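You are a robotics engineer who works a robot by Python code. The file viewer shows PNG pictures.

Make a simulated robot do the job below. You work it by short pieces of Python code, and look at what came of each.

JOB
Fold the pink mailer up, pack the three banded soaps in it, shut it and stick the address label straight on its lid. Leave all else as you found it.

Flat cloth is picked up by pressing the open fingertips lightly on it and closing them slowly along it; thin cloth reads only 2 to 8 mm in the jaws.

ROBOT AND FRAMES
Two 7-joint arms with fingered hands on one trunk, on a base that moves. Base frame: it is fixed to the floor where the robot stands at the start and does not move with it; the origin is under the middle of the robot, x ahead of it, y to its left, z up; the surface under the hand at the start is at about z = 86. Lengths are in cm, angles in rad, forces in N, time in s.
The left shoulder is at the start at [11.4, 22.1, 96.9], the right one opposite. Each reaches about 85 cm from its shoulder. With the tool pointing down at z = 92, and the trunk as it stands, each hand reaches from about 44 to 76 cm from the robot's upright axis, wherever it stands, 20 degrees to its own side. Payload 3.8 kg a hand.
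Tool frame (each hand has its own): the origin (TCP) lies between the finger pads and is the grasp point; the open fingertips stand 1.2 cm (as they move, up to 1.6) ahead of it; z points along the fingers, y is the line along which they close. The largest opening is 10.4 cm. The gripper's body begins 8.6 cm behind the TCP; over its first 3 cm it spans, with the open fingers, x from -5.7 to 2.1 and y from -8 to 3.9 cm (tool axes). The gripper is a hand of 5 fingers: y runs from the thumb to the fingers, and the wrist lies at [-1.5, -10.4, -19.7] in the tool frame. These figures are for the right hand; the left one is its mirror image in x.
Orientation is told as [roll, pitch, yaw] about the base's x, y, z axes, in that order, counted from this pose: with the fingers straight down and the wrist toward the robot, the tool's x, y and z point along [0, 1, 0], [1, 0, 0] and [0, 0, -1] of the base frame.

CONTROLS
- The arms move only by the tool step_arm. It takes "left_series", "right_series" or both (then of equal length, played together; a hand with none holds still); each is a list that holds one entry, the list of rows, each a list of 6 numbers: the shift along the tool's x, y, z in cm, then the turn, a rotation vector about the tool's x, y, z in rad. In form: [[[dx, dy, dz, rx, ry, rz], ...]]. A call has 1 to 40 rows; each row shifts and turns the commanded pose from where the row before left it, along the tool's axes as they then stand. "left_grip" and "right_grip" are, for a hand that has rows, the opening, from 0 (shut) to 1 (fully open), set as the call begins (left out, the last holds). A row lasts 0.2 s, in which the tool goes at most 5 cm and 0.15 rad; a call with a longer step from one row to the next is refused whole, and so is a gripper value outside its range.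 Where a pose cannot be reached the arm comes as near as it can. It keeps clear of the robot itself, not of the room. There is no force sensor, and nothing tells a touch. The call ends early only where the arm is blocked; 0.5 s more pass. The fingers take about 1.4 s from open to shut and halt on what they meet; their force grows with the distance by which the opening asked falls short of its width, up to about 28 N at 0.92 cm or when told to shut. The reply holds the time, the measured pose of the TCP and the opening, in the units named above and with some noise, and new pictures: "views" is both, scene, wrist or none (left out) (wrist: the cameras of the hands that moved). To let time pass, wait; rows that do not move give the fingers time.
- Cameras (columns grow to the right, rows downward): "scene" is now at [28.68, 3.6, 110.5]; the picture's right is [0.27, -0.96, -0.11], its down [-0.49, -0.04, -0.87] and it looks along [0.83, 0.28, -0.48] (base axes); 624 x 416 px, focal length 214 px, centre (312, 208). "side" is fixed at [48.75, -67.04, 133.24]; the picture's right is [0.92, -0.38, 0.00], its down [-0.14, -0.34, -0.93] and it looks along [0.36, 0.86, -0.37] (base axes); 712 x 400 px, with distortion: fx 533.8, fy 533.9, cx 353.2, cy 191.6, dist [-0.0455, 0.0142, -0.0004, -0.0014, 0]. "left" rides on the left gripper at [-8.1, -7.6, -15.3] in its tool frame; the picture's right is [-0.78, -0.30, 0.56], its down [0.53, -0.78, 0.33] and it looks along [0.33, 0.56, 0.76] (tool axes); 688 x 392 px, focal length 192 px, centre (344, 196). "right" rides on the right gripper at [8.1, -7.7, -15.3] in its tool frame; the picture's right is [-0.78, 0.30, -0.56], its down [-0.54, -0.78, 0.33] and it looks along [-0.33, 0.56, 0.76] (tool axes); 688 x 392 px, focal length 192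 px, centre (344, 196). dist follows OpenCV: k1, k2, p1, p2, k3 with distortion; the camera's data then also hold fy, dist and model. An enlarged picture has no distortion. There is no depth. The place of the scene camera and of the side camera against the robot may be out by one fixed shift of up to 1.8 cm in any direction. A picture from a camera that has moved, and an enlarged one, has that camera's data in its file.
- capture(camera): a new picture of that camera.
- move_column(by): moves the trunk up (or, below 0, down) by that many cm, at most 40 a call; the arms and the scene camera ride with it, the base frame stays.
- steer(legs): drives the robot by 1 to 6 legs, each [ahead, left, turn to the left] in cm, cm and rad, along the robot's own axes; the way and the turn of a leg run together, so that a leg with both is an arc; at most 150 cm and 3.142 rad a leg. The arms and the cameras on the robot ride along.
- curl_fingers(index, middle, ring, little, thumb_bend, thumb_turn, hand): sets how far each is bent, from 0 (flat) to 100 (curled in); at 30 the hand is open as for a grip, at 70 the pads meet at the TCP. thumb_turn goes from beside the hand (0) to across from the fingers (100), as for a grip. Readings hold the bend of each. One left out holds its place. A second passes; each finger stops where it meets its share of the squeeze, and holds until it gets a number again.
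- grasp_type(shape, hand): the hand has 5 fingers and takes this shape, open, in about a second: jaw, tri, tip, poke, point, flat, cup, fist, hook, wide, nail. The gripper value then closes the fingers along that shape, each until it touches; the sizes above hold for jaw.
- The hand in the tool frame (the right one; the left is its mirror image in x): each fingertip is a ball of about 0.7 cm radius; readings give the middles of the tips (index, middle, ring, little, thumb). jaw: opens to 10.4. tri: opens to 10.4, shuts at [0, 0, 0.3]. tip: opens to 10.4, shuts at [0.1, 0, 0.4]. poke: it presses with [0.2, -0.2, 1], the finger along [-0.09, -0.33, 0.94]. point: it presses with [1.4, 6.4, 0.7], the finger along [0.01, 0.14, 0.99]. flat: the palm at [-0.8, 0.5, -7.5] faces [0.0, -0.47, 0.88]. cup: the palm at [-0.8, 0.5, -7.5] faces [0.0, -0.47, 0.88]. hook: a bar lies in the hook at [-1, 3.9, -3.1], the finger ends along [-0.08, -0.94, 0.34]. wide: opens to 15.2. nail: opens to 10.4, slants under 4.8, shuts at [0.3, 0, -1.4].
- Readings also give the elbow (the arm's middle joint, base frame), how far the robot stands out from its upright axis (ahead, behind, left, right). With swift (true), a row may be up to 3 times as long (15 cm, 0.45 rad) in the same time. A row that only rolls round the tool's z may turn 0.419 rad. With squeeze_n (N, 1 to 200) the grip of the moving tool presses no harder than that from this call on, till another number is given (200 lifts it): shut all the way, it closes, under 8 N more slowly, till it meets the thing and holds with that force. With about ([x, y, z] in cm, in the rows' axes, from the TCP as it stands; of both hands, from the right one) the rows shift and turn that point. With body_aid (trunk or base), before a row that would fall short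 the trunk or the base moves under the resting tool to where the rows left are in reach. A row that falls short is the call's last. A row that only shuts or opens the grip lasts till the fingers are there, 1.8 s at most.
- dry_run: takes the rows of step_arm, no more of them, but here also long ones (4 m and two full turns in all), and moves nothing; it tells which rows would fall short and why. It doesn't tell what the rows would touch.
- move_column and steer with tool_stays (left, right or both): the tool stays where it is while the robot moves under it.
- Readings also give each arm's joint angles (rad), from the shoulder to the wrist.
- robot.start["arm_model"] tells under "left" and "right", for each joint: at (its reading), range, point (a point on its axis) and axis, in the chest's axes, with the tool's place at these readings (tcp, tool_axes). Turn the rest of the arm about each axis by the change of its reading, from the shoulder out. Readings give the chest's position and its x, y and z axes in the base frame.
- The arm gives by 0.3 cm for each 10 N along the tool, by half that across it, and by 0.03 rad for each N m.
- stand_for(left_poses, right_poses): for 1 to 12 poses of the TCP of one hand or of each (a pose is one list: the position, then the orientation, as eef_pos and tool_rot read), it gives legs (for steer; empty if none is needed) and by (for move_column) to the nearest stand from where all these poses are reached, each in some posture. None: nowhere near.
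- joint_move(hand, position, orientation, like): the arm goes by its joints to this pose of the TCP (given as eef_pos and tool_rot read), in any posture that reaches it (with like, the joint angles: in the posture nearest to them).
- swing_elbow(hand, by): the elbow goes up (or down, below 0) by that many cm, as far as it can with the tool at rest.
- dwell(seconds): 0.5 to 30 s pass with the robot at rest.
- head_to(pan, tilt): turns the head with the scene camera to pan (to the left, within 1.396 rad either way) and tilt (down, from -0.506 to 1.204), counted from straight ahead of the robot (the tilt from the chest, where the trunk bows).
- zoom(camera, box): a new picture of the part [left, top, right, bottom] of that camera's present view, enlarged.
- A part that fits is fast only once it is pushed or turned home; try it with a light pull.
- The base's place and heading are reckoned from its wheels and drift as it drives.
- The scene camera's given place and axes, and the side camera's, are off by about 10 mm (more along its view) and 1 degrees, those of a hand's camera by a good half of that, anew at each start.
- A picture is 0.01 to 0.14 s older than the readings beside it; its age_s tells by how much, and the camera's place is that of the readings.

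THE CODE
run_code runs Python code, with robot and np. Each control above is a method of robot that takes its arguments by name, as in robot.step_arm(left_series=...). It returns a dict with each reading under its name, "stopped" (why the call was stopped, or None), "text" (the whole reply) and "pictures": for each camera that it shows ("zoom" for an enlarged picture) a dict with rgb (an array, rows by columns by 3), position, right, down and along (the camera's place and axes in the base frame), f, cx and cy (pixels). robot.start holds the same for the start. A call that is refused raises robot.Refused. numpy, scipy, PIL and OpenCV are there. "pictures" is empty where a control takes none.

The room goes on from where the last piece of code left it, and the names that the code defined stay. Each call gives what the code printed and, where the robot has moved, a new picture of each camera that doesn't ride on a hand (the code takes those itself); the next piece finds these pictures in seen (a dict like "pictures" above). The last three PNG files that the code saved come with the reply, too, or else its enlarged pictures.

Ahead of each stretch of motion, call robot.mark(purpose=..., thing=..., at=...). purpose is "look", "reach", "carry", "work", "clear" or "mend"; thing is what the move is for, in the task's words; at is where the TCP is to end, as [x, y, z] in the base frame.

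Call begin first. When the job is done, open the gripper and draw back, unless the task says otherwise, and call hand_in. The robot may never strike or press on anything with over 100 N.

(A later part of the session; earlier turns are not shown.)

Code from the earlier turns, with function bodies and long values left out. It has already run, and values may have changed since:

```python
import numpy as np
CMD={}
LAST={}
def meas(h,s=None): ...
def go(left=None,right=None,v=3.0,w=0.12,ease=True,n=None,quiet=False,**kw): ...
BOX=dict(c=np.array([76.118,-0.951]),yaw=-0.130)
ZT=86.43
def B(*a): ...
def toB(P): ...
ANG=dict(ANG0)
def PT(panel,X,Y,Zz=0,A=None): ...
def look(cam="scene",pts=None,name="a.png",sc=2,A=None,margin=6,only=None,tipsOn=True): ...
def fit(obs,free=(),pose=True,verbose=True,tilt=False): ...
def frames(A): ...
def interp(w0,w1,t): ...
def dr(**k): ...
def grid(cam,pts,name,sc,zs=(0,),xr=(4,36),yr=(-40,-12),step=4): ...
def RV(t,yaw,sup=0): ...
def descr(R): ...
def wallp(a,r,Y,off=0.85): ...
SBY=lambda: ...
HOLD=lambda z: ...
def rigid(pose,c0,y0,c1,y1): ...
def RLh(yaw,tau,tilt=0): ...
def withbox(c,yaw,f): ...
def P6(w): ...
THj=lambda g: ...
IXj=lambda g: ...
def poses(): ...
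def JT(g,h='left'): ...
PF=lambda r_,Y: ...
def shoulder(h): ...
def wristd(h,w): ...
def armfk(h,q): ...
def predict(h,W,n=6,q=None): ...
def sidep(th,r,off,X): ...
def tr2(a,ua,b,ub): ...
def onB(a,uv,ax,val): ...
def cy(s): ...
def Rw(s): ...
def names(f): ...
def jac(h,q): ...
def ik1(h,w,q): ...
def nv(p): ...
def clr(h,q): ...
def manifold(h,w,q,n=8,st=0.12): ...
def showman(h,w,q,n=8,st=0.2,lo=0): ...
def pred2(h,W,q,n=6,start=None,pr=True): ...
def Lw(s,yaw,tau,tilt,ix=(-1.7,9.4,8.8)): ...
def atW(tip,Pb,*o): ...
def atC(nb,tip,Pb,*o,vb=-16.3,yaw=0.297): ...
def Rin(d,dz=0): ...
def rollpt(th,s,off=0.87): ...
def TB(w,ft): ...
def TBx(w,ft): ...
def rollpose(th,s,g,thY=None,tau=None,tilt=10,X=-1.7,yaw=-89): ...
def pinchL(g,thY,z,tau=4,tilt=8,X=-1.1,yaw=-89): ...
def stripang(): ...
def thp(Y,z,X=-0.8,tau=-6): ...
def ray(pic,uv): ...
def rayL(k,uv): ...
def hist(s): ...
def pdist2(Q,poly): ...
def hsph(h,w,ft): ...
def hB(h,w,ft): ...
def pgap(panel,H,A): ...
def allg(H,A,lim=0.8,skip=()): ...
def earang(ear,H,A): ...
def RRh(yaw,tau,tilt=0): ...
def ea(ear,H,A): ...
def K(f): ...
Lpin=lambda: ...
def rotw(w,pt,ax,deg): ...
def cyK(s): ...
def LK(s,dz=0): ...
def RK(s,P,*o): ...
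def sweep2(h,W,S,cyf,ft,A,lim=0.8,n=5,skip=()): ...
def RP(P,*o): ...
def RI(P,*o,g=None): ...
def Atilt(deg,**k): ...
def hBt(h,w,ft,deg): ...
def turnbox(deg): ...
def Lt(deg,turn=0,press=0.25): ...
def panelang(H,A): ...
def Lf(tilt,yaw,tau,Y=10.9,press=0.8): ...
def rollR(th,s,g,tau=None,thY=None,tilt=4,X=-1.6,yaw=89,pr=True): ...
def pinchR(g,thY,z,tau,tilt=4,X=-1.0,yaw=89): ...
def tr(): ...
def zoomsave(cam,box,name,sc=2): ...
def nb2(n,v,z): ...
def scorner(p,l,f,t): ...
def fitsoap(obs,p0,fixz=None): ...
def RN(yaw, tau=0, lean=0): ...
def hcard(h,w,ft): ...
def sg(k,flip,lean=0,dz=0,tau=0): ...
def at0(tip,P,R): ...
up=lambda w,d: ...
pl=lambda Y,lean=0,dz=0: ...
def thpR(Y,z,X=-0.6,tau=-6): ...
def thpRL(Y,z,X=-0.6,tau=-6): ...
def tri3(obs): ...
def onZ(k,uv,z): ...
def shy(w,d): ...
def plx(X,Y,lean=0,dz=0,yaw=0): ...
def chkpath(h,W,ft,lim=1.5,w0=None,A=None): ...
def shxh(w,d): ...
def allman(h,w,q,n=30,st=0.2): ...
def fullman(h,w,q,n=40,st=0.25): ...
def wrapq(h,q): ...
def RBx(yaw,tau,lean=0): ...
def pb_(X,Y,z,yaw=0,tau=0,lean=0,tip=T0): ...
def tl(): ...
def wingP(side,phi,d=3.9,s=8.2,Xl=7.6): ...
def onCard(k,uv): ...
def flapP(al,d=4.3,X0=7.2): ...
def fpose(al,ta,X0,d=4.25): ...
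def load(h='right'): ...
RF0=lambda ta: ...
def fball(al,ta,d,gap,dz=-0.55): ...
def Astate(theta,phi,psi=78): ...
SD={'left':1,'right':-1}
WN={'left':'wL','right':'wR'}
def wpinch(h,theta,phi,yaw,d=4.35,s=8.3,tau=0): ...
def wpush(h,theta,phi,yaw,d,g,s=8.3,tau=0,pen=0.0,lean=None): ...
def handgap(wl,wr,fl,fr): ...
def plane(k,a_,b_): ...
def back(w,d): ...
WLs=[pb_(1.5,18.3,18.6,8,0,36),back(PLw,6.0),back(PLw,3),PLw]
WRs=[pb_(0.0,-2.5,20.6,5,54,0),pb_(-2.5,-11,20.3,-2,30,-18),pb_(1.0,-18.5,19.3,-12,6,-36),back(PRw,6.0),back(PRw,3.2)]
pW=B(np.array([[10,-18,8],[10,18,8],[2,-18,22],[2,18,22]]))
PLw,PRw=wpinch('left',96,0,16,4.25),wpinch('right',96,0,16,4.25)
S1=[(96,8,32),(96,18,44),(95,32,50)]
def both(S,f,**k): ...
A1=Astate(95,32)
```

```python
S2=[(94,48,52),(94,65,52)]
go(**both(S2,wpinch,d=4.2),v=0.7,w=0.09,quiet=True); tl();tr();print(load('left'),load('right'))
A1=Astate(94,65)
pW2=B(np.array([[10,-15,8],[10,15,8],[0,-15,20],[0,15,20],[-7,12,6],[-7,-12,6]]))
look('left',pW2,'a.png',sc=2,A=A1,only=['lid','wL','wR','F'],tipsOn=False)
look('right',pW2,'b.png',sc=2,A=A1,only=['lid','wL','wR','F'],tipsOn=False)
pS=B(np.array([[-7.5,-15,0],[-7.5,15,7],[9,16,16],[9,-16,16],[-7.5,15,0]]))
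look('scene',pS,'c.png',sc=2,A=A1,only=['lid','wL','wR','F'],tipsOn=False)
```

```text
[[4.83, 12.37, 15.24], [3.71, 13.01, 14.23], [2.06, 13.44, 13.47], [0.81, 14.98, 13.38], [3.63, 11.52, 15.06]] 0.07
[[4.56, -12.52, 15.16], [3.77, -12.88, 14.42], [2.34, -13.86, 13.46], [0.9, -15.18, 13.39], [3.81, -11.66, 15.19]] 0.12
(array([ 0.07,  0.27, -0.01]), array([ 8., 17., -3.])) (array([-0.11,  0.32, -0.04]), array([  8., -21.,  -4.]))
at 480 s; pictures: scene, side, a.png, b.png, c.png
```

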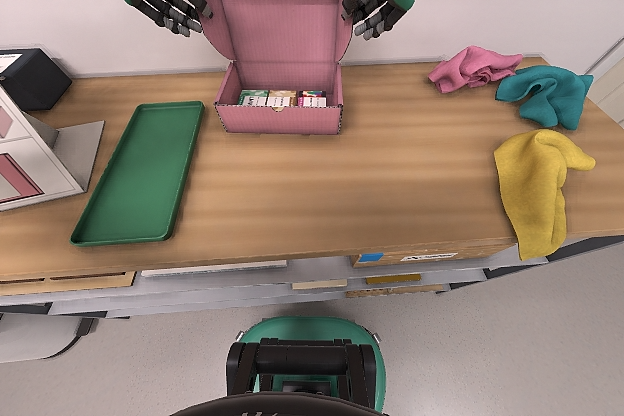

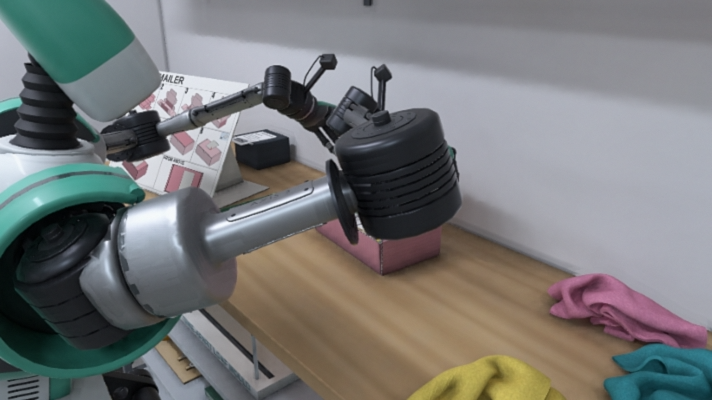

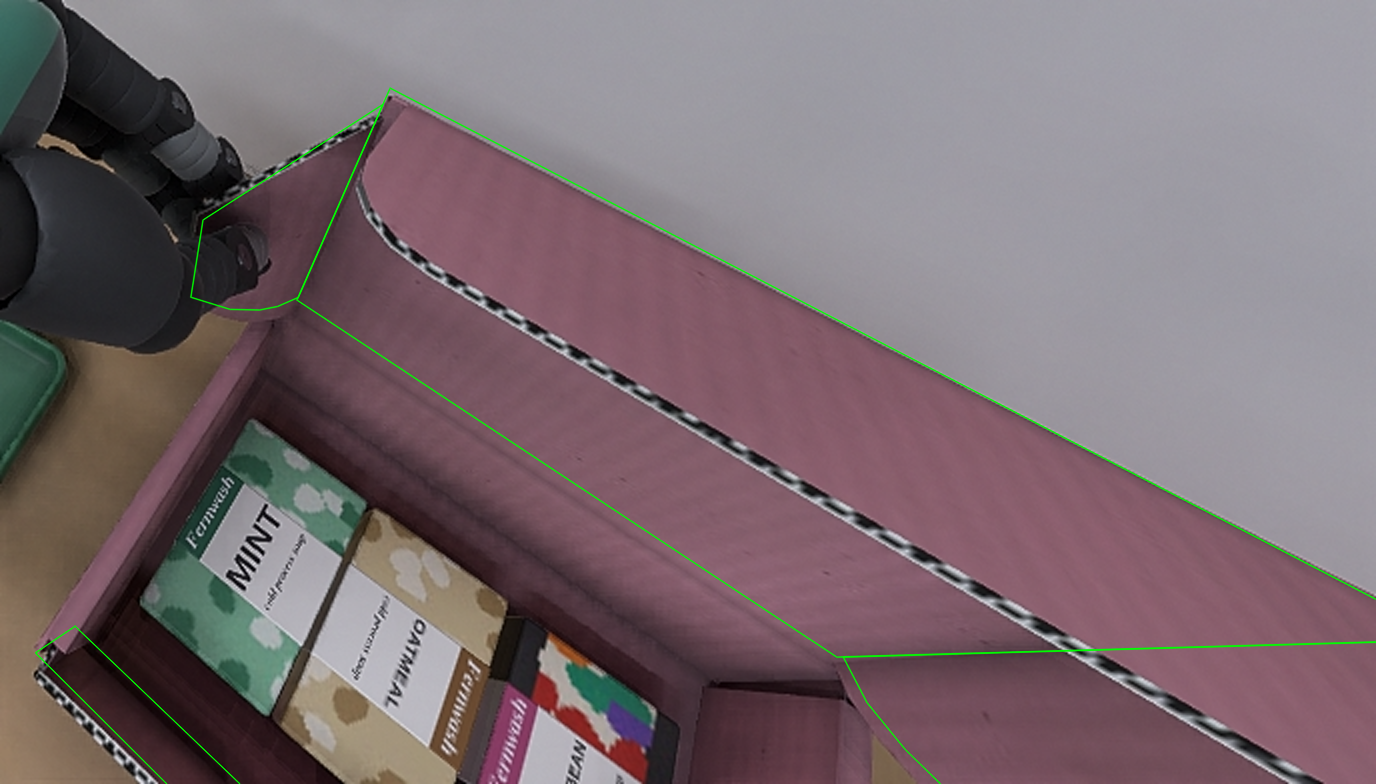

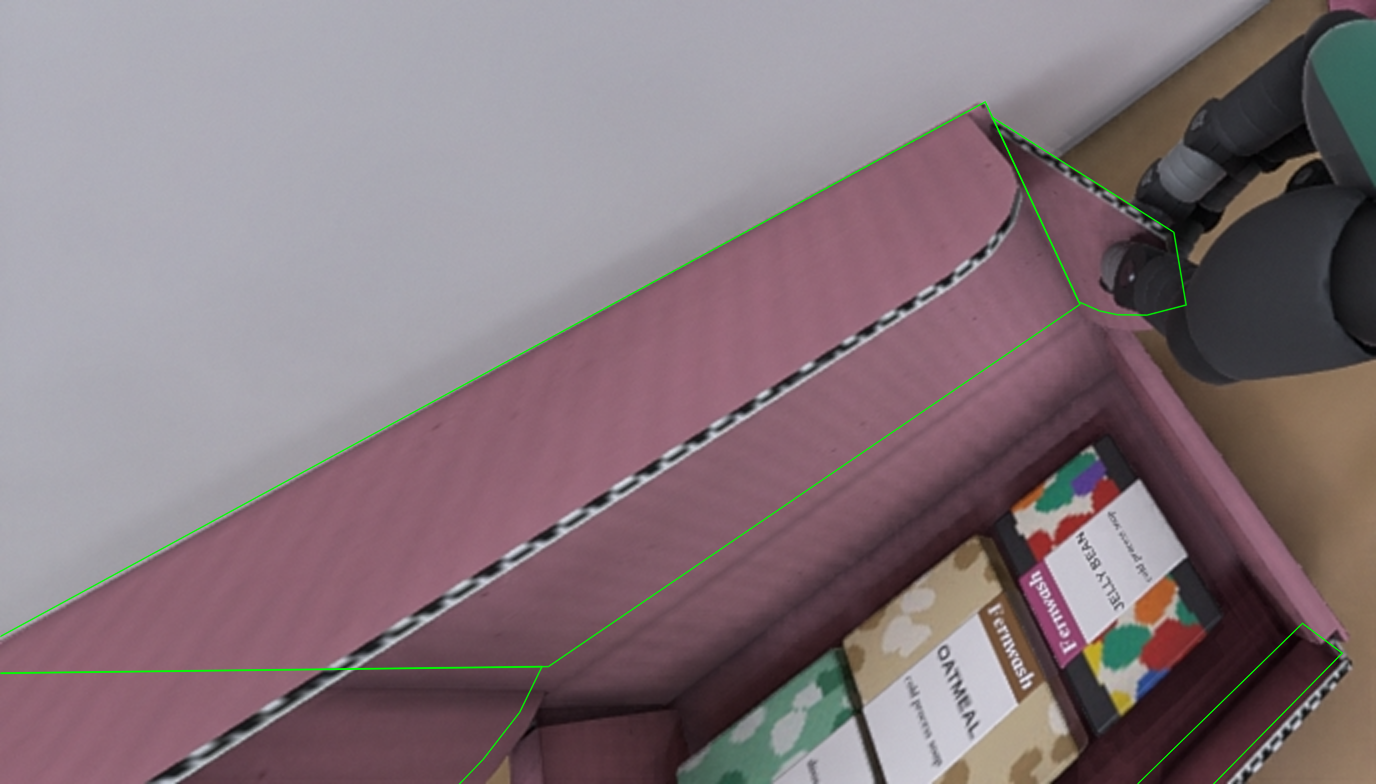

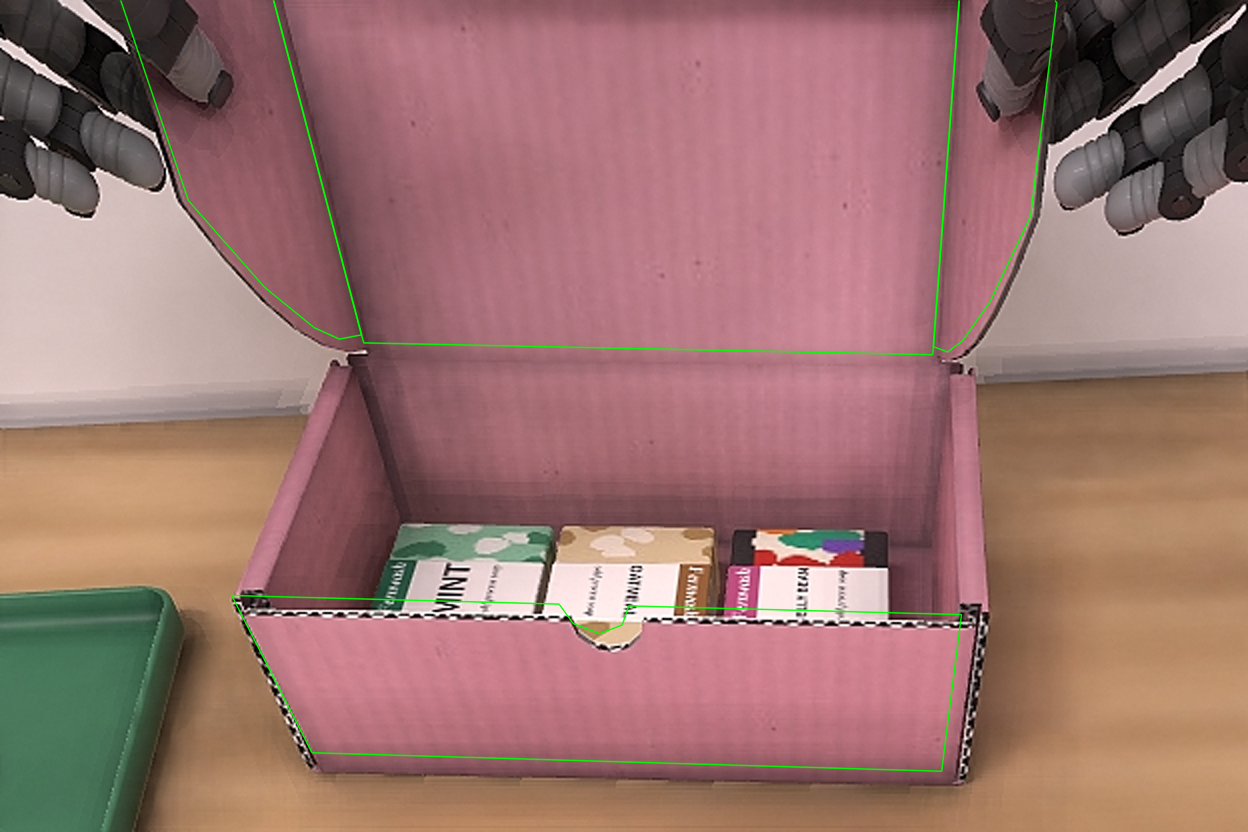

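```python
G2=3.4
def wp(h,theta,phi,yaw,d,lean,pen=0.3,s=8.6): return wpush(h,theta,phi,yaw,d,G2,s=s,pen=pen,lean=lean)
for h in ('left','right'):
    ix=toB(meas(h)[0]+meas(h)[1]@np.array(LAST[h+'_fingertips'][0]));w=wp(h,94,63,52,3.85,40);print(ix.round(2),toB(w[0]+w[1]@JT(G2/10.4,h)[0]).round(2))
S3=[(94,66,53,3.85,42),(94,80,55,3.8,48),(94,95,56,3.7,53),(94,120,56,3.45,55)]
for a_ in S3:
    wl,wr=wp('left',*a_),wp('right',*a_);H_=hB('left',wl,JT(G2/10.4))
    print(a_,allg(H_,Astate(a_[0],a_[1]),1.0),[round(pgap('wL',tuple(x_[H_[2]==n_] for x_ in H_),Astate(a_[0],a_[1]))[0],1) for n_ in ('middle','ring','thumb')],handgap(wl,wr,JT(G2/10.4),JT(G2/10.4,'right')))
for h in ('left','right'): pred2(h,[wp(h,*a_) for a_ in S3[1:]],np.array(LAST[h+'_joint angles']))
dr(**both(S3,wp))
```

```text
[ 4.83 12.37 15.24] [ 4.56 12.39 15.26]
[  4.56 -12.52  15.16] [  4.56 -12.39  15.26]
(94, 66, 53, 3.85, 42) {'wL': (-0.3, 'index')} [np.float64(0.0), np.float64(0.7), np.float64(3.4)] (7.9, 'cam')
(94, 80, 55, 3.8, 48) {'wL': (-0.3, 'index')} [np.float64(0.2), np.float64(0.9), np.float64(3.0)] (7.6, 'cam')
(94, 95, 56, 3.7, 53) {'wL': (-0.3, 'index')} [np.float64(0.3), np.float64(1.2), np.float64(2.6)] (7.0, 'cam')
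(94, 120, 56, 3.45, 55) {'wL': (-0.3, 'index')} [np.float64(0.5), np.float64(1.7), np.float64(2.0)] (4.7, 'cam')
0 el [ 60.5  29.2 103.1] wr [ 74.7   1.4 113.6] [ 1.43  0.83 -1.05  2.02  0.54 -1.49  2.19] clr [9.  9.  7.8 9. ] 
1 el [ 60.3  29.1 102.3] wr [ 73.8   0.7 112.1] [ 1.4   0.83 -1.05  2.05  0.45 -1.47  2.29] clr [9.  9.  8.1 9. ] 
2 el [ 60.9  28.1 101.8] wr [ 73.8  -0.6 111.5] [ 1.39  0.79 -1.07  2.04  0.4  -1.46  2.33] clr [8.9 9.  7.7 9. ] 
0 el [ 57.9 -48.2 117.8] wr [ 72.2 -18.8 113.6] [ 2.15  0.56 -1.83  1.92  0.83 -1.44  2.74] clr [9. 9. 9. 9.] 
1 el [ 58.3 -47.7 117.3] wr [ 71.4 -17.9 112.1] [ 2.13  0.54 -1.84  1.94  0.74 -1.45  2.86] clr [9. 9. 9. 9.] 
2 el [ 59.1 -46.6 117.1] wr [ 71.8 -16.7 111.5] [ 2.11  0.5  -1.84  1.91  0.71 -1.45  2.9 ] clr [9. 9. 9. 9.] 
every row is in reach
left fingertips at the last pose, as now bent (base frame): [[91.2, 24.6, 101.7], [90.2, 24.9, 100.3], [88.7, 24.7, 99.3], [87.3, 25.9, 98.6], [90.3, 23.5, 101.5]]
right fingertips at the last pose, as now bent (base frame): [[93.7, 9.9, 101.5], [93.1, 9.6, 100.6], [92.0, 8.8, 99.2], [90.8, 7.4, 98.6], [92.8, 10.7, 101.5]]
['every row is in reach']
at 480 s; pictures: scene, side
```

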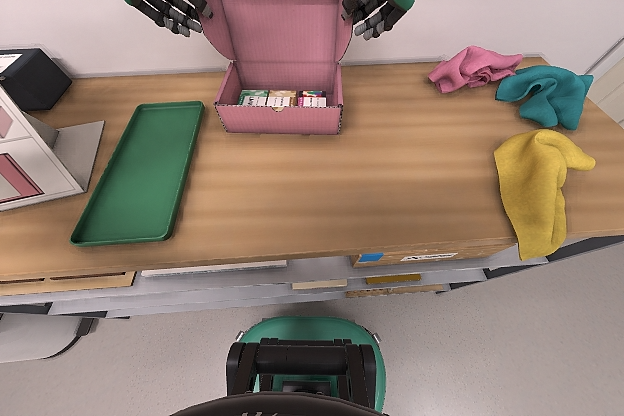

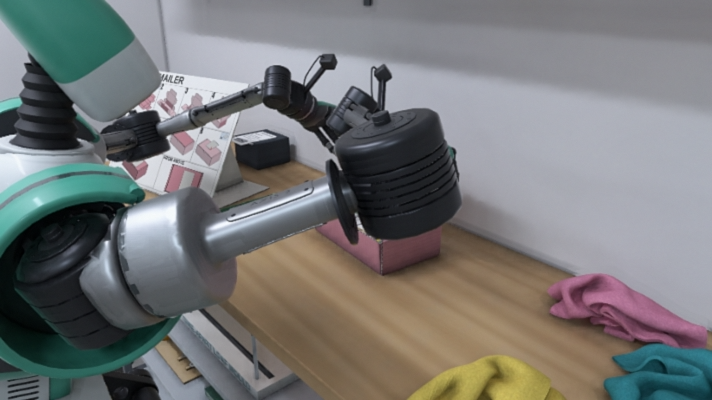

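```python
G2=1.5
S3=[(94,68,53,3.85,42),(94,80,55,3.8,48),(94,95,56,3.7,53)]
go(**both(S3,wp),v=0.9,w=0.09,ease=False,quiet=True,left_grip=G2/10.4,right_grip=G2/15.2); tl();tr();print(load('left'),load('right'),LAST['left_fingertips'][:2],LAST['right_fingertips'][:2])
A1=Astate(94,95)
look('left',pW2,'a.png',sc=2,A=A1,only=['lid','wL','wR','F'],tipsOn=False)
look('right',pW2,'b.png',sc=2,A=A1,only=['lid','wL','wR','F'],tipsOn=False)
look('scene',pS,'c.png',sc=2,A=A1,only=['lid','wL','wR','F'],tipsOn=False)
```

```text
[[4.21, 10.88, 15.41], [3.1, 11.05, 14.08], [2.11, 11.76, 13.08], [0.58, 12.99, 12.46], [1.97, 8.11, 15.02]] 1.65
[[4.26, -10.85, 15.31], [3.21, -11.01, 14.05], [2.14, -11.79, 12.94], [0.72, -13.08, 12.47], [2.05, -8.31, 14.92]] 1.68
(array([-0.07,  0.04, -0.21]), array([-1.,  4.,  8.])) (array([ 0.01,  0.16, -0.12]), array([  4., -10.,   3.])) [[-0.55, 1.92, 0.39], [1.13, 1.44, 0.38]] [[0.56, 1.81, 0.4], [-1.03, 1.36, 0.39]]
at 482 s; pictures: scene, side, a.png, b.png, c.png
```

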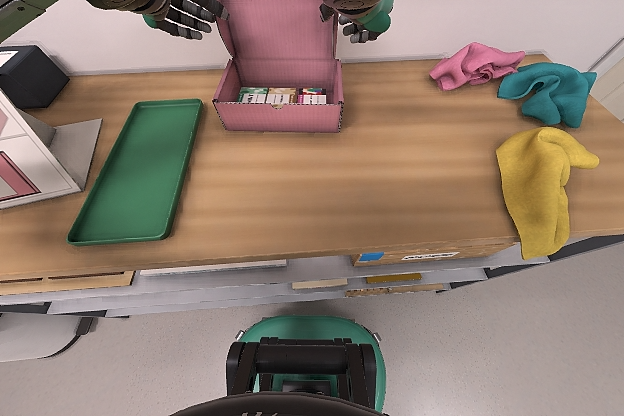

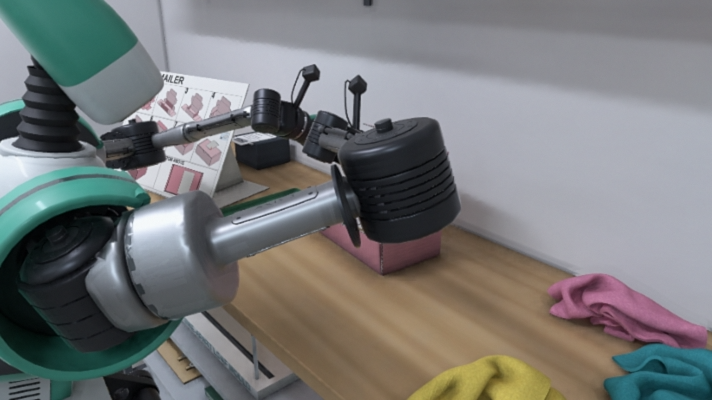

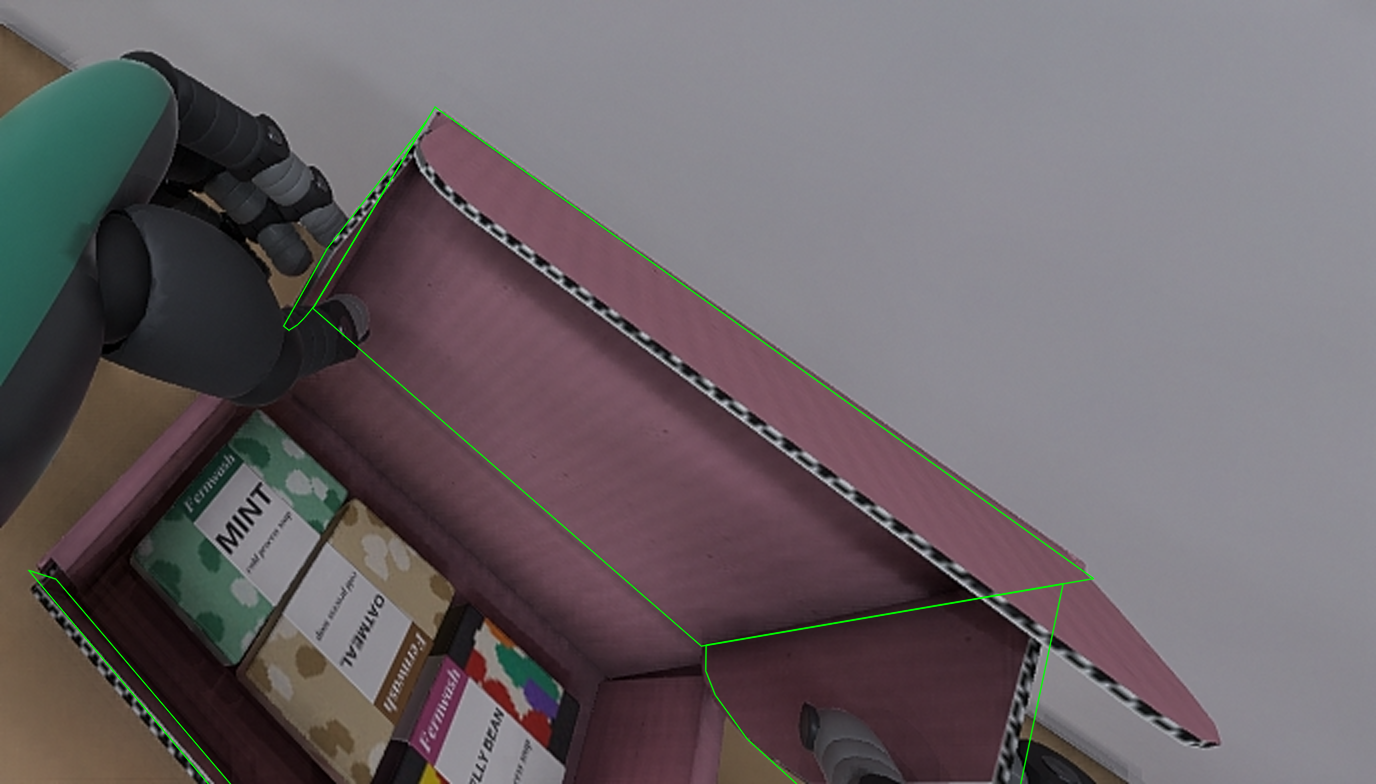

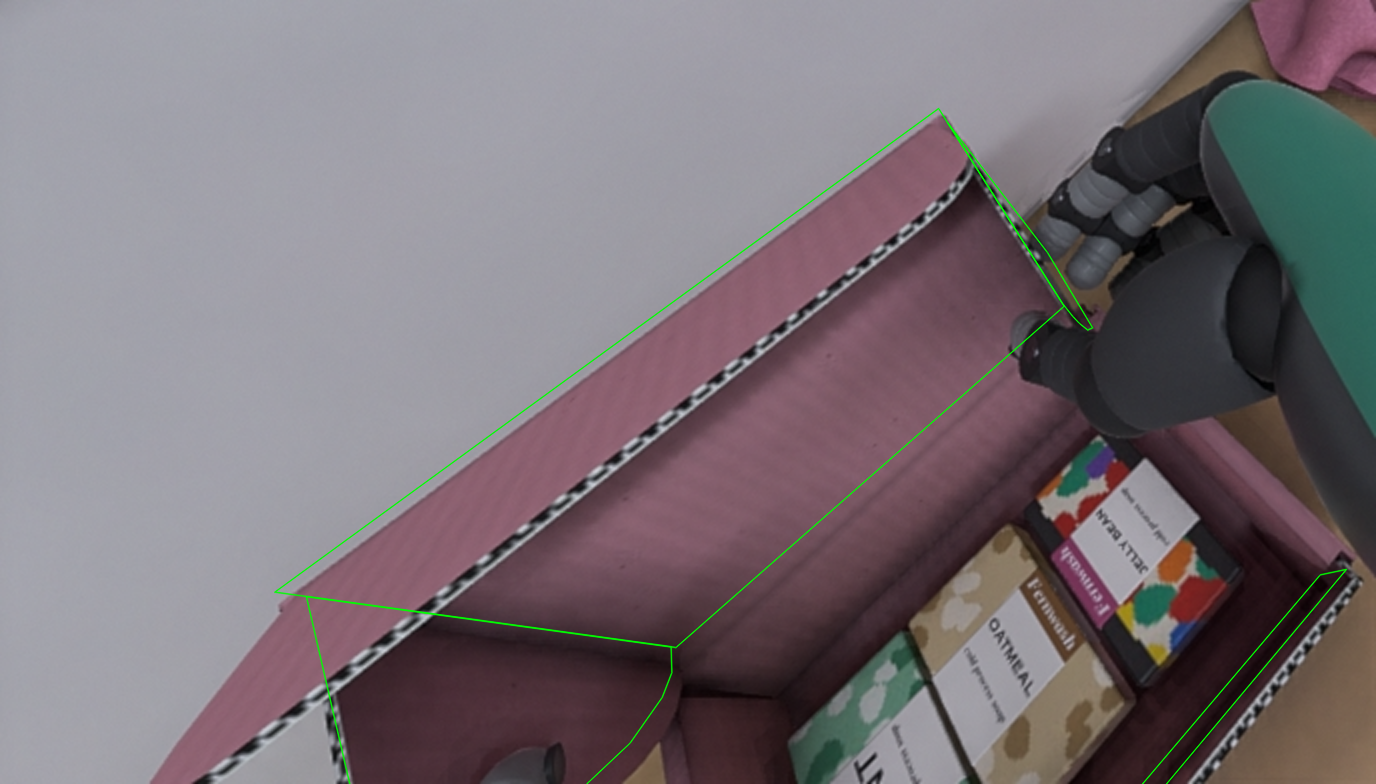

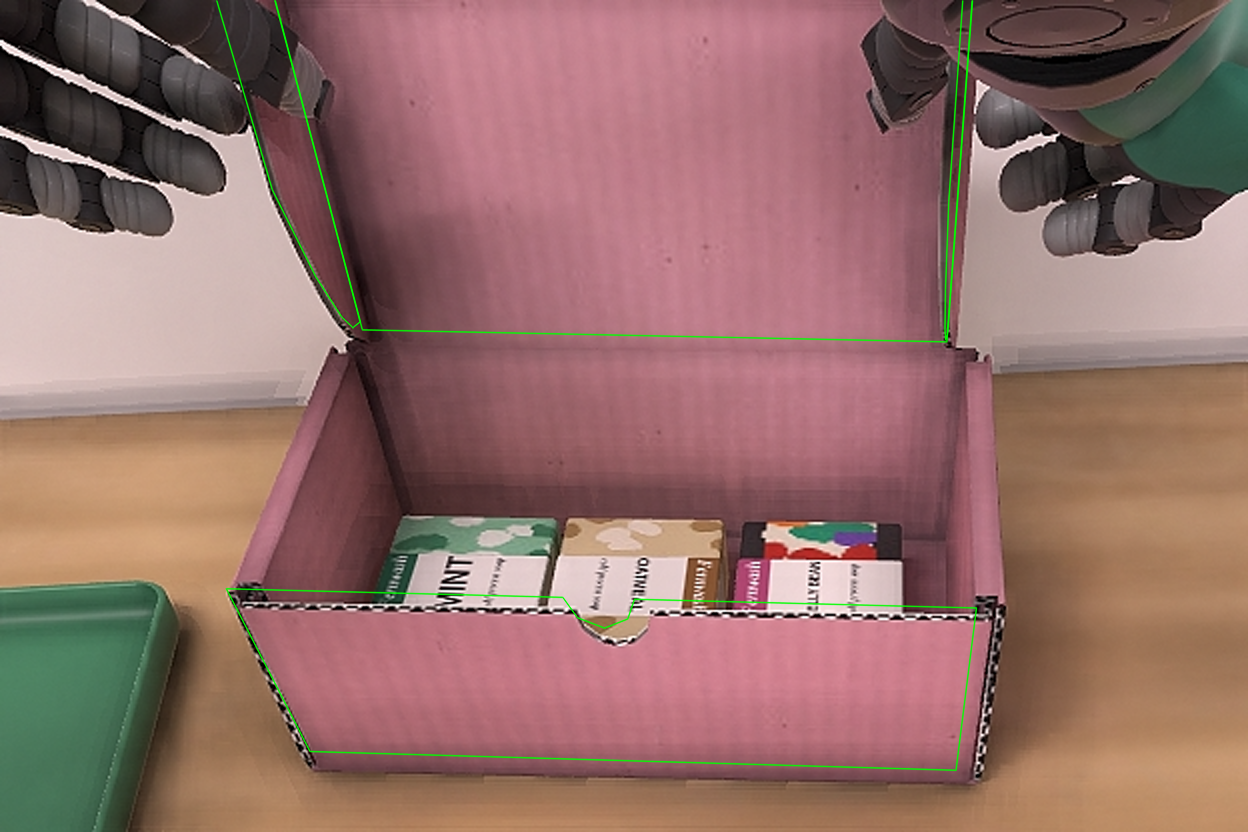

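```python
obs=[('c',(313,769),'oL',-6.8,11.33),('c',(978,780),'oR',-6.8,-11.33),('c',(232,596),'oL',-6.8,17.8),('c',(1002,607),'oR',-6.8,-17.8),
('c',(243,606),'F',-13.1,11.0),('c',(988,617),'F',-13.1,-11.0),('c',(616,642),'F',-12.05,0),('c',(988,358),'oR',6.8,-17.8),('c',(334,349),'oL',6.8,17.8),('c',(976,352),'Bk',13.1,-11),
('a',(437,113),'lid',26,10.2),('a',(1084,567),'lid',26,-10.2),('a',(36,590),'F',-13.1,11),('a',(1040,640),'wR',23.4,-15.75),('a',(333,247),'wL',23.4,15.75),
('b',(941,116),'lid',26,-10.2),('b',(280,606),'lid',26,10.2),('b',(1357,577),'F',-13.1,-11),('b',(330,697),'wL',23.4,15.75),('b',(1040,258),'wR',23.4,-15.75)]
ANG.update(Astate(95,95))
BOX1=dict(BOX)
fit(obs,free=('lid','Bk','wL','wR'))
print(np.round(PT('lid',13.1,0),2),np.round(PT('lid',26,0),2))
def inpanel(k,Pb,A=None):
    Tm=frames(ANG if A is None else A)[k];return (np.linalg.inv(Tm)@np.r_[Pb,1])[:3]
for h in ('left','right'):
    for i in (0,1):
        ix=toB(meas(h)[0]+meas(h)[1]@np.array(LAST[h+'_fingertips'][i]));print(h,i,ix.round(2),(inpanel(WN[h],ix)-[13.1,SD[h]*10.2,0]).round(2))
    ix=toB(CMD[h][0]+CMD[h][1]@JT(G2/10.4,h)[0]);print('  cmd',(inpanel(WN[h],ix)-[13.1,SD[h]*10.2,0]).round(2))
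```

```text
BOX [88.65 16.34] 0.1971 {'lid': -15.0, 'Bk': 91.9, 'wL': 101.5, 'wR': 107.7} res [0.25 0.03 0.2  0.16 0.29 0.11 0.13 0.27 0.24 0.18 0.28 0.54 0.61 2.4  0.93 0.65 1.17 0.36 1.95 1.3 ]
[6.41 0.   6.48] [ 9.33  0.   19.04]
left 0 [ 4.85 11.08 15.41] [ 8.35  3.3  -1.57]
left 1 [ 3.74 11.27 14.08] [ 6.8   4.02 -1.91]
  cmd [ 8.2   3.55 -1.11]
right 0 [  4.54 -10.64  15.31] [ 8.18 -3.51 -1.58]
right 1 [  3.48 -10.79  14.05] [ 6.72 -4.18 -1.95]
  cmd [ 8.12 -3.86 -1.19]
at 482 s; pictures: none, as the robot has not moved
```

```python
obs2=[o for o in obs if o[2] not in('wL','wR')]+[('a',(333,247),'wL',23.4,15.75),('b',(1043,258),'wR',23.4,-15.75),('c',(272,192),'wL',18.8,15.75),('c',(944,200),'wR',18.8,-15.75)]
ANG.update(Astate(95,95));ANG['Bk']=87
fit(obs2,free=('lid','Bk','wL','wR'))
print(np.round(PT('lid',13.1,0),2),np.round(PT('lid',26,0),2))
for h in ('left','right'):
    for i in (0,1):
        ix=toB(meas(h)[0]+meas(h)[1]@np.array(LAST[h+'_fingertips'][i]));print(h,i,ix.round(2),(inpanel(WN[h],ix)-[13.1,SD[h]*10.2,0]).round(2))
    ix=toB(CMD[h][0]+CMD[h][1]@JT(G2/10.4,h)[0]);print('  cmd',ix.round(2),(inpanel(WN[h],ix)-[13.1,SD[h]*10.2,0]).round(2))
```

```text
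BOX [88.65 16.35] 0.1955 {'lid': -4.8, 'Bk': 87.9, 'wL': 94.9, 'wR': 99.2} res [0.27 0.04 0.22 0.16 0.31 0.1  0.14 0.26 0.25 0.07 0.1  0.46 0.59 0.34 0.23 0.33 0.26 0.2  0.13 0.17]
[6.86 0.   6.48] [ 8.41  0.   19.28]
left 0 [ 4.83 11.08 15.41] [ 8.63  3.01 -1.15]
left 1 [ 3.71 11.27 14.08] [ 7.17  3.93 -1.41]
  cmd [ 4.64 10.58 15.3 ] [ 8.49  3.22 -0.66]
right 0 [  4.55 -10.64  15.31] [ 8.5  -3.24 -0.97]
right 1 [  3.49 -10.79  14.05] [ 7.12 -4.1  -1.27]
  cmd [  4.33 -10.17  15.3 ] [ 8.45 -3.53 -0.54]
at 482 s; pictures: none, as the robot has not moved
```

```python
BOX['c']=B(np.array([0,0.2,0]))[:2]
G2=3.4
def wp(h,theta,phi,yaw,d,lean,pen=0.3,s=8.5): return wpush(h,theta,phi,yaw,d,G2,s=s,pen=pen,lean=lean)
S4=[(97,96,52,3.35,52),(94,96,28,3.1,47),(91,96,3,2.85,42)]
for a_ in S4:
    wl=wp('left',*a_);H_=hB('left',wl,JT(G2/10.4));print(toB(wl[0]+wl[1]@JT(G2/10.4)[0]).round(2),allg(H_,Astate(a_[0],a_[1]),1.5))
for h in ('left','right'): pred2(h,[wp(h,*a_) for a_ in S4[2:]],np.array(LAST[h+'_joint angles']),n=12)
PP=both(S4,wp)
go(**PP,v=1.6,w=0.11,ease=False,quiet=True,left_grip=G2/10.4,right_grip=G2/15.2); tl();tr();print(load('left'),load('right'),LAST['left_fingertips'][:2],LAST['right_fingertips'][:2])
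A1=Astate(91,96)
look('left',pW2,'a.png',sc=2,A=A1,only=['lid','wL','wR','F'],tipsOn=False)
look('right',pW2,'b.png',sc=2,A=A1,only=['lid','wL','wR','F'],tipsOn=False)
look('scene',pS,'c.png',sc=2,A=A1,only=['lid','wL','wR','F'],tipsOn=False)
```

```text
[ 4.54 10.35 15.32] {'wL': (-0.3, 'index')}
[ 4.32 10.37 15.17] {'wL': (-0.3, 'index')}
[ 4.12 10.4  15.02] {'wL': (-0.3, 'index')}
0 el [ 57.3  32.9 104.6] wr [ 82.7  14.8 115. ] [ 1.46  1.01 -0.98  1.71  1.51 -0.97  0.9 ] clr [9.  9.  4.2 9. ] 
0 el [ 52.  -55.2 116.3] wr [ 77.4 -34.3 115. ] [ 2.2   0.88 -1.91  1.79  1.53 -0.6   1.36] clr [9. 9. 9. 9.] 
[[4.25, 10.32, 15.06], [4.27, 11.6, 13.95], [4.15, 12.93, 13.09], [4.25, 15.05, 12.96], [-0.61, 10.55, 14.76]] 3.29
[[4.18, -10.52, 15.2], [4.27, -11.7, 14.0], [4.1, -13.13, 13.28], [4.3, -15.09, 13.04], [-0.58, -10.55, 14.86]] 3.6
(array([-0.07,  0.19, -0.04]), array([13., -2.,  4.])) (array([ 0.09,  0.18, -0.1 ]), array([12.,  2.,  7.])) [[-0.6, 2.34, 0.42], [1.09, 2.42, 0.39]] [[0.54, 2.29, 0.25], [-1.13, 2.44, 0.36]]
at 485 s; pictures: scene, side, a.png, b.png, c.png
```

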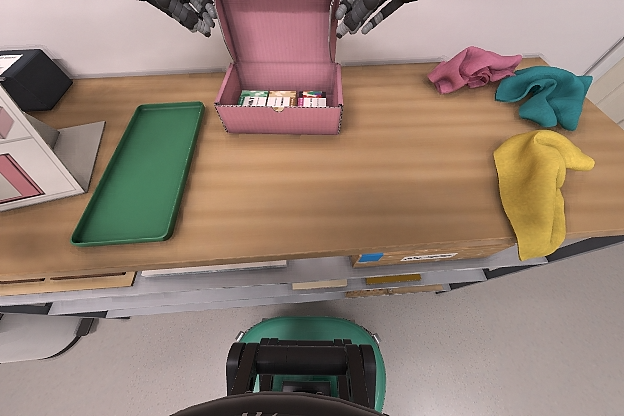

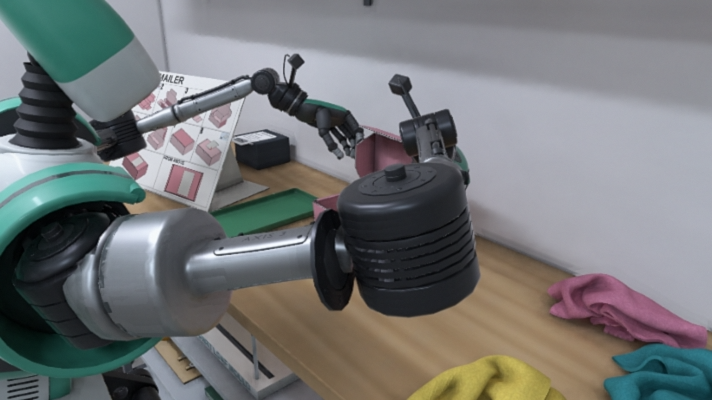

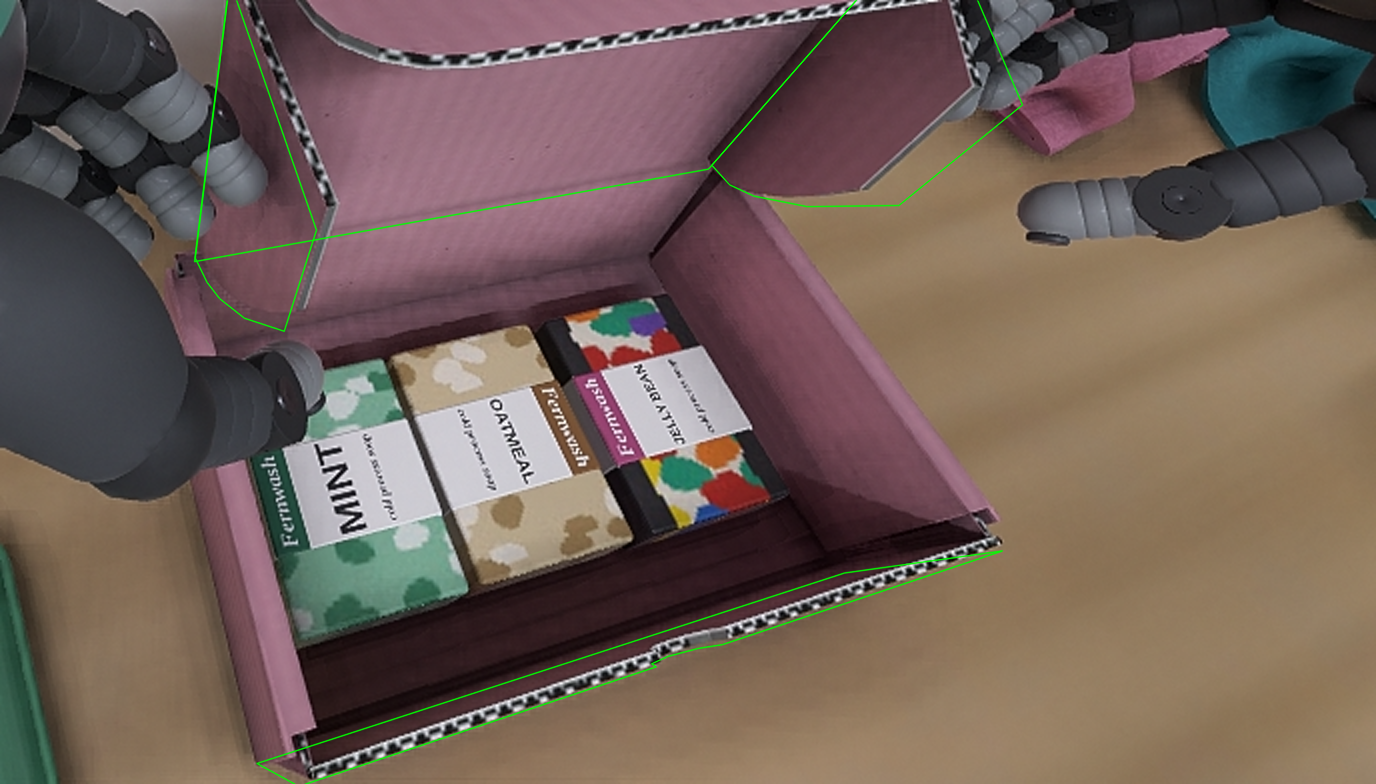

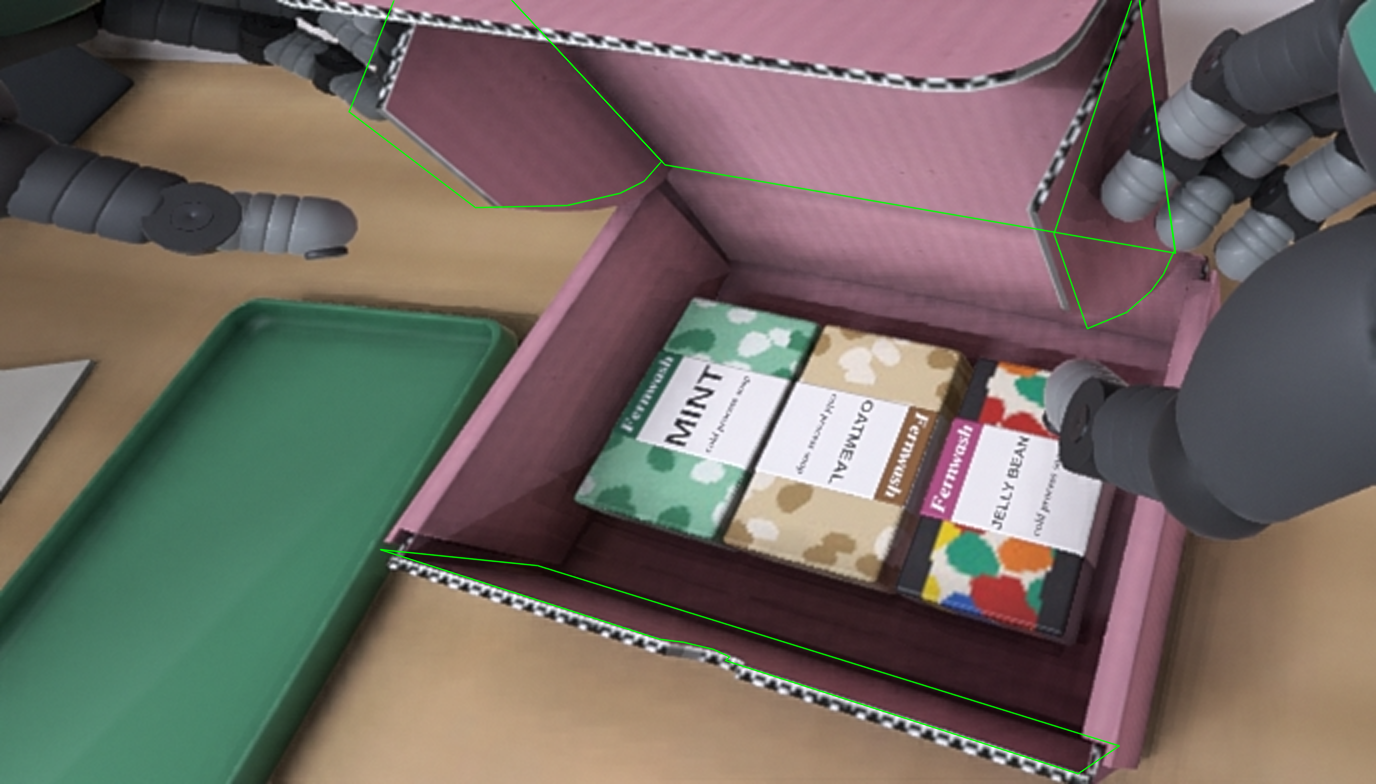

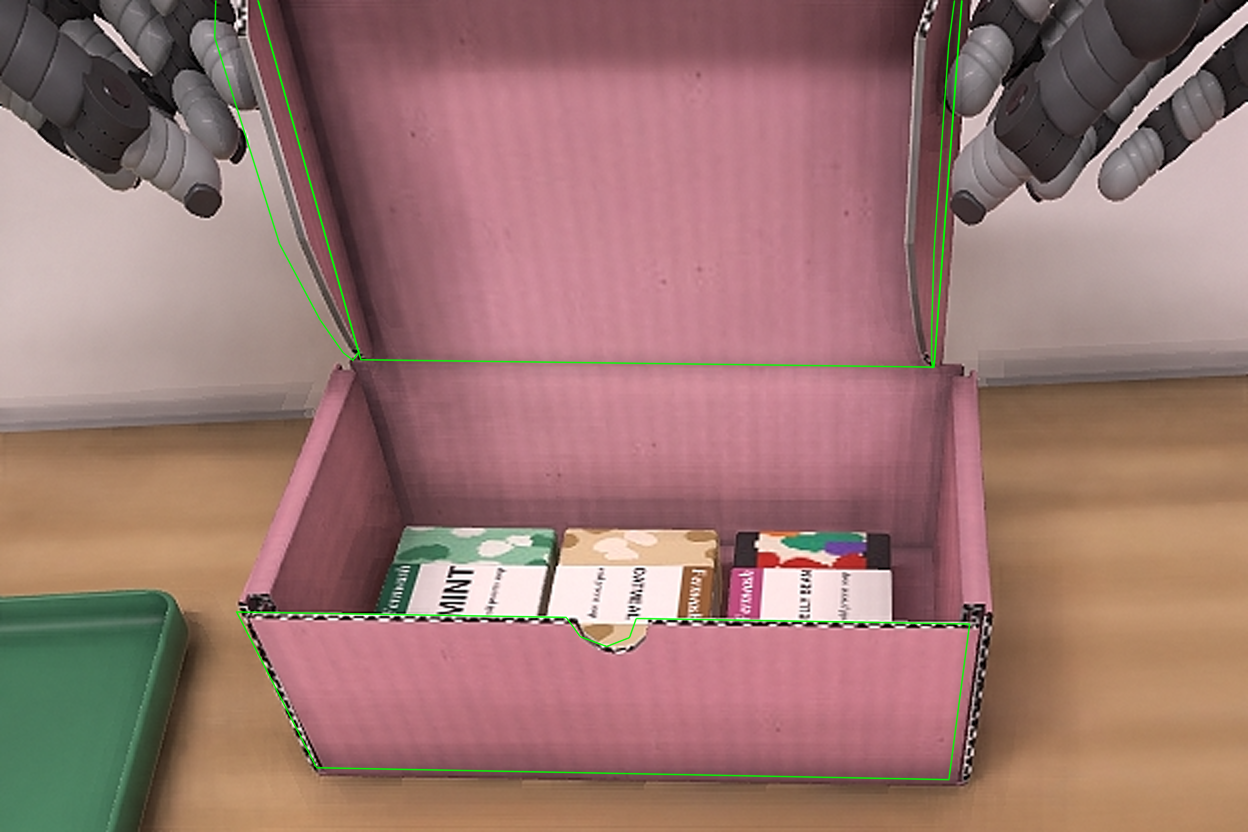

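```python
obs=[('c',(319,772),'oL',-6.8,11.33),('c',(966,782),'oR',-6.8,-11.33),('c',(241,605),'oL',-6.8,17.8),('c',(989,613),'oR',-6.8,-17.8),
('c',(252,616),'F',-13.1,11.0),('c',(975,625),'F',-13.1,-11.0),('c',(617,650),'F',-12.05,0),('c',(974,374),'oR',6.8,-17.8),('c',(339,368),'oL',6.8,17.8),('c',(962,368),'Bk',13.1,-11),
('c',(303,242),'wL',18.8,15.75),('c',(909,243),'wR',18.8,-15.75),('c',(243,36),'wL',23.4,15.75),('c',(920,35),'wR',23.4,-15.75),
('a',(333,205),'wL',23.4,15.75),('a',(305,308),'wL',18.8,15.75),('a',(977,87),'wR',23.4,-15.75),('a',(864,188),'wR',18.8,-15.75),('a',(310,773),'F',-13.1,11),('a',(998,542),'F',-13.1,-11),('a',(180,258),'Bk',13.1,11),
('b',(1034,210),'wR',23.4,-15.75),('b',(1065,308),'wR',18.8,-15.75),('b',(383,112),'wL',23.4,15.75),('b',(496,204),'wL',18.8,15.75),('b',(390,562),'F',-13.1,11),('b',(1205,258),'Bk',13.1,-11)]
ANG.update(Astate(93,104))
BOX2=dict(BOX)
fit(obs,free=('lid','Bk','wL','wR'))
print(np.round(PT('lid',13.1,0),2),np.round(PT('lid',26,0),2),toB(np.r_[BOX2['c'],ZT]))
for h in ('left','right'):
    ix=toB(meas(h)[0]+meas(h)[1]@np.array(LAST[h+'_fingertips'][0]));print(h,ix.round(2),(inpanel(WN[h],ix)-[13.1,SD[h]*10.2,0]).round(2))
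    ix=toB(CMD[h][0]+CMD[h][1]@JT(G2/10.4,h)[0]);print('  cmd',ix.round(2),(inpanel(WN[h],ix)-[13.1,SD[h]*10.2,0]).round(2))
```

```text
BOX [88.66 16.23] 0.1993 {'lid': 3.3, 'Bk': 85.5, 'wL': 99.6, 'wR': 107.1} res [0.15 0.07 0.13 0.06 0.18 0.18 0.11 0.23 0.26 0.2  0.1  0.06 0.1  0.03 0.21 0.16 0.21 0.2  0.27 0.37 0.09 0.16 0.13 0.24 0.11 0.26 0.29]
[7.13 0.   6.46] [ 7.41  0.   19.36] [0.01  0.312 0.   ]
left [ 4.3  10.62 15.06] [ 8.54  2.91 -0.92]
  cmd [ 4.17 10.7  15.02] [ 8.5   3.02 -1.02]
right [  4.15 -10.23  15.2 ] [ 8.67 -3.02 -0.96]
  cmd [  4.09 -10.1   15.02] [ 8.5  -3.11 -0.86]
at 485 s; pictures: none, as the robot has not moved
```

```python
IX0={h:toB(CMD[h][0]+CMD[h][1]@JT(G2/10.4,h)[0]) for h in SD};HG=np.array([7.13,0,6.46]);TH0=91.2
def arcp(h,theta,yaw=-3,out=0.22,lean=42,dr_=-0.05):
    v_=IX0[h]-HG;r2=np.hypot(v_[0],v_[2]);a0=np.arctan2(v_[2],-v_[0])+np.radians(theta-TH0)
    P_=np.array([HG[0]-(r2+dr_)*np.cos(a0),v_[1]+SD[h]*out,HG[2]+(r2+dr_)*np.sin(a0)])
    return at0(JT(G2/10.4,h)[0],B(P_),RBx(SD[h]*yaw,0,SD[h]*lean))
for t_ in (66,50,40,33):
    print(t_,[allg(hB(h,arcp(h,t_),JT(G2/10.4,h)),Astate(t_,97),1.2,skip=('wL','wR')) for h in SD])
robot.mark(purpose='work',thing='lid of the pink mailer: bring it down with the wings inside',at=arcp('right',35)[0].tolist())
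go(left=[arcp('left',83,-1,0.12),arcp('left',75),arcp('left',67)],right=[arcp('right',83,-1,0.12),arcp('right',75),arcp('right',67)],v=0.8,quiet=True); tl();tr();print(load('left'),load('right'))
A1=Astate(67,97)
pW3=B(np.array([[8,-13,6],[8,13,6],[-2,-13,17],[-2,13,17],[-7,12,6],[-7,-12,6]]))
look('left',pW3,'a.png',sc=2,A=A1,only=['lid','wL','wR','F'],tipsOn=False)
look('right',pW3,'b.png',sc=2,A=A1,only=['lid','wL','wR','F'],tipsOn=False)
look('scene',pS,'c.png',sc=2,A=A1,only=['lid','wL','wR','F'],tipsOn=False)
```

```text
66 [{}, {}]
50 [{}, {'lid': (1.2, 'index')}]
40 [{}, {'lid': (1.1, 'index'), 'oR': (1.0, 'middle'), 'sR': (1.0, 'middle')}]
33 [{'F': (1.2, 'thumb'), 'eFL': (1.1, 'thumb'), 'oL': (0.4, 'middle'), 'sL': (0.4, 'middle'), 'iL': (1.0, 'middle')}, {'F': (1.0, 'thumb'), 'lid': (1.0, 'index'), 'eFR': (0.8, 'middle'), 'oR': (0.0, 'middle'), 'sR': (0.0, 'middle'), 'iR': (0.4, 'middle')}]
[[0.85, 10.84, 13.21], [0.94, 12.11, 12.08], [0.95, 13.45, 11.22], [1.27, 15.55, 11.1], [-4.01, 11.56, 12.91]] 3.18
[[0.88, -10.47, 13.16], [1.03, -11.77, 12.01], [1.02, -13.21, 11.29], [1.43, -15.14, 11.05], [-3.91, -11.14, 12.85]] 3.49
(array([-0.18, -0.09, -0.14]), array([-6., -5., 11.])) (array([-0.01,  0.03, -0.24]), array([ 2., -6.,  6.]))
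at 487 s; pictures: scene, side, a.png, b.png, c.png
```

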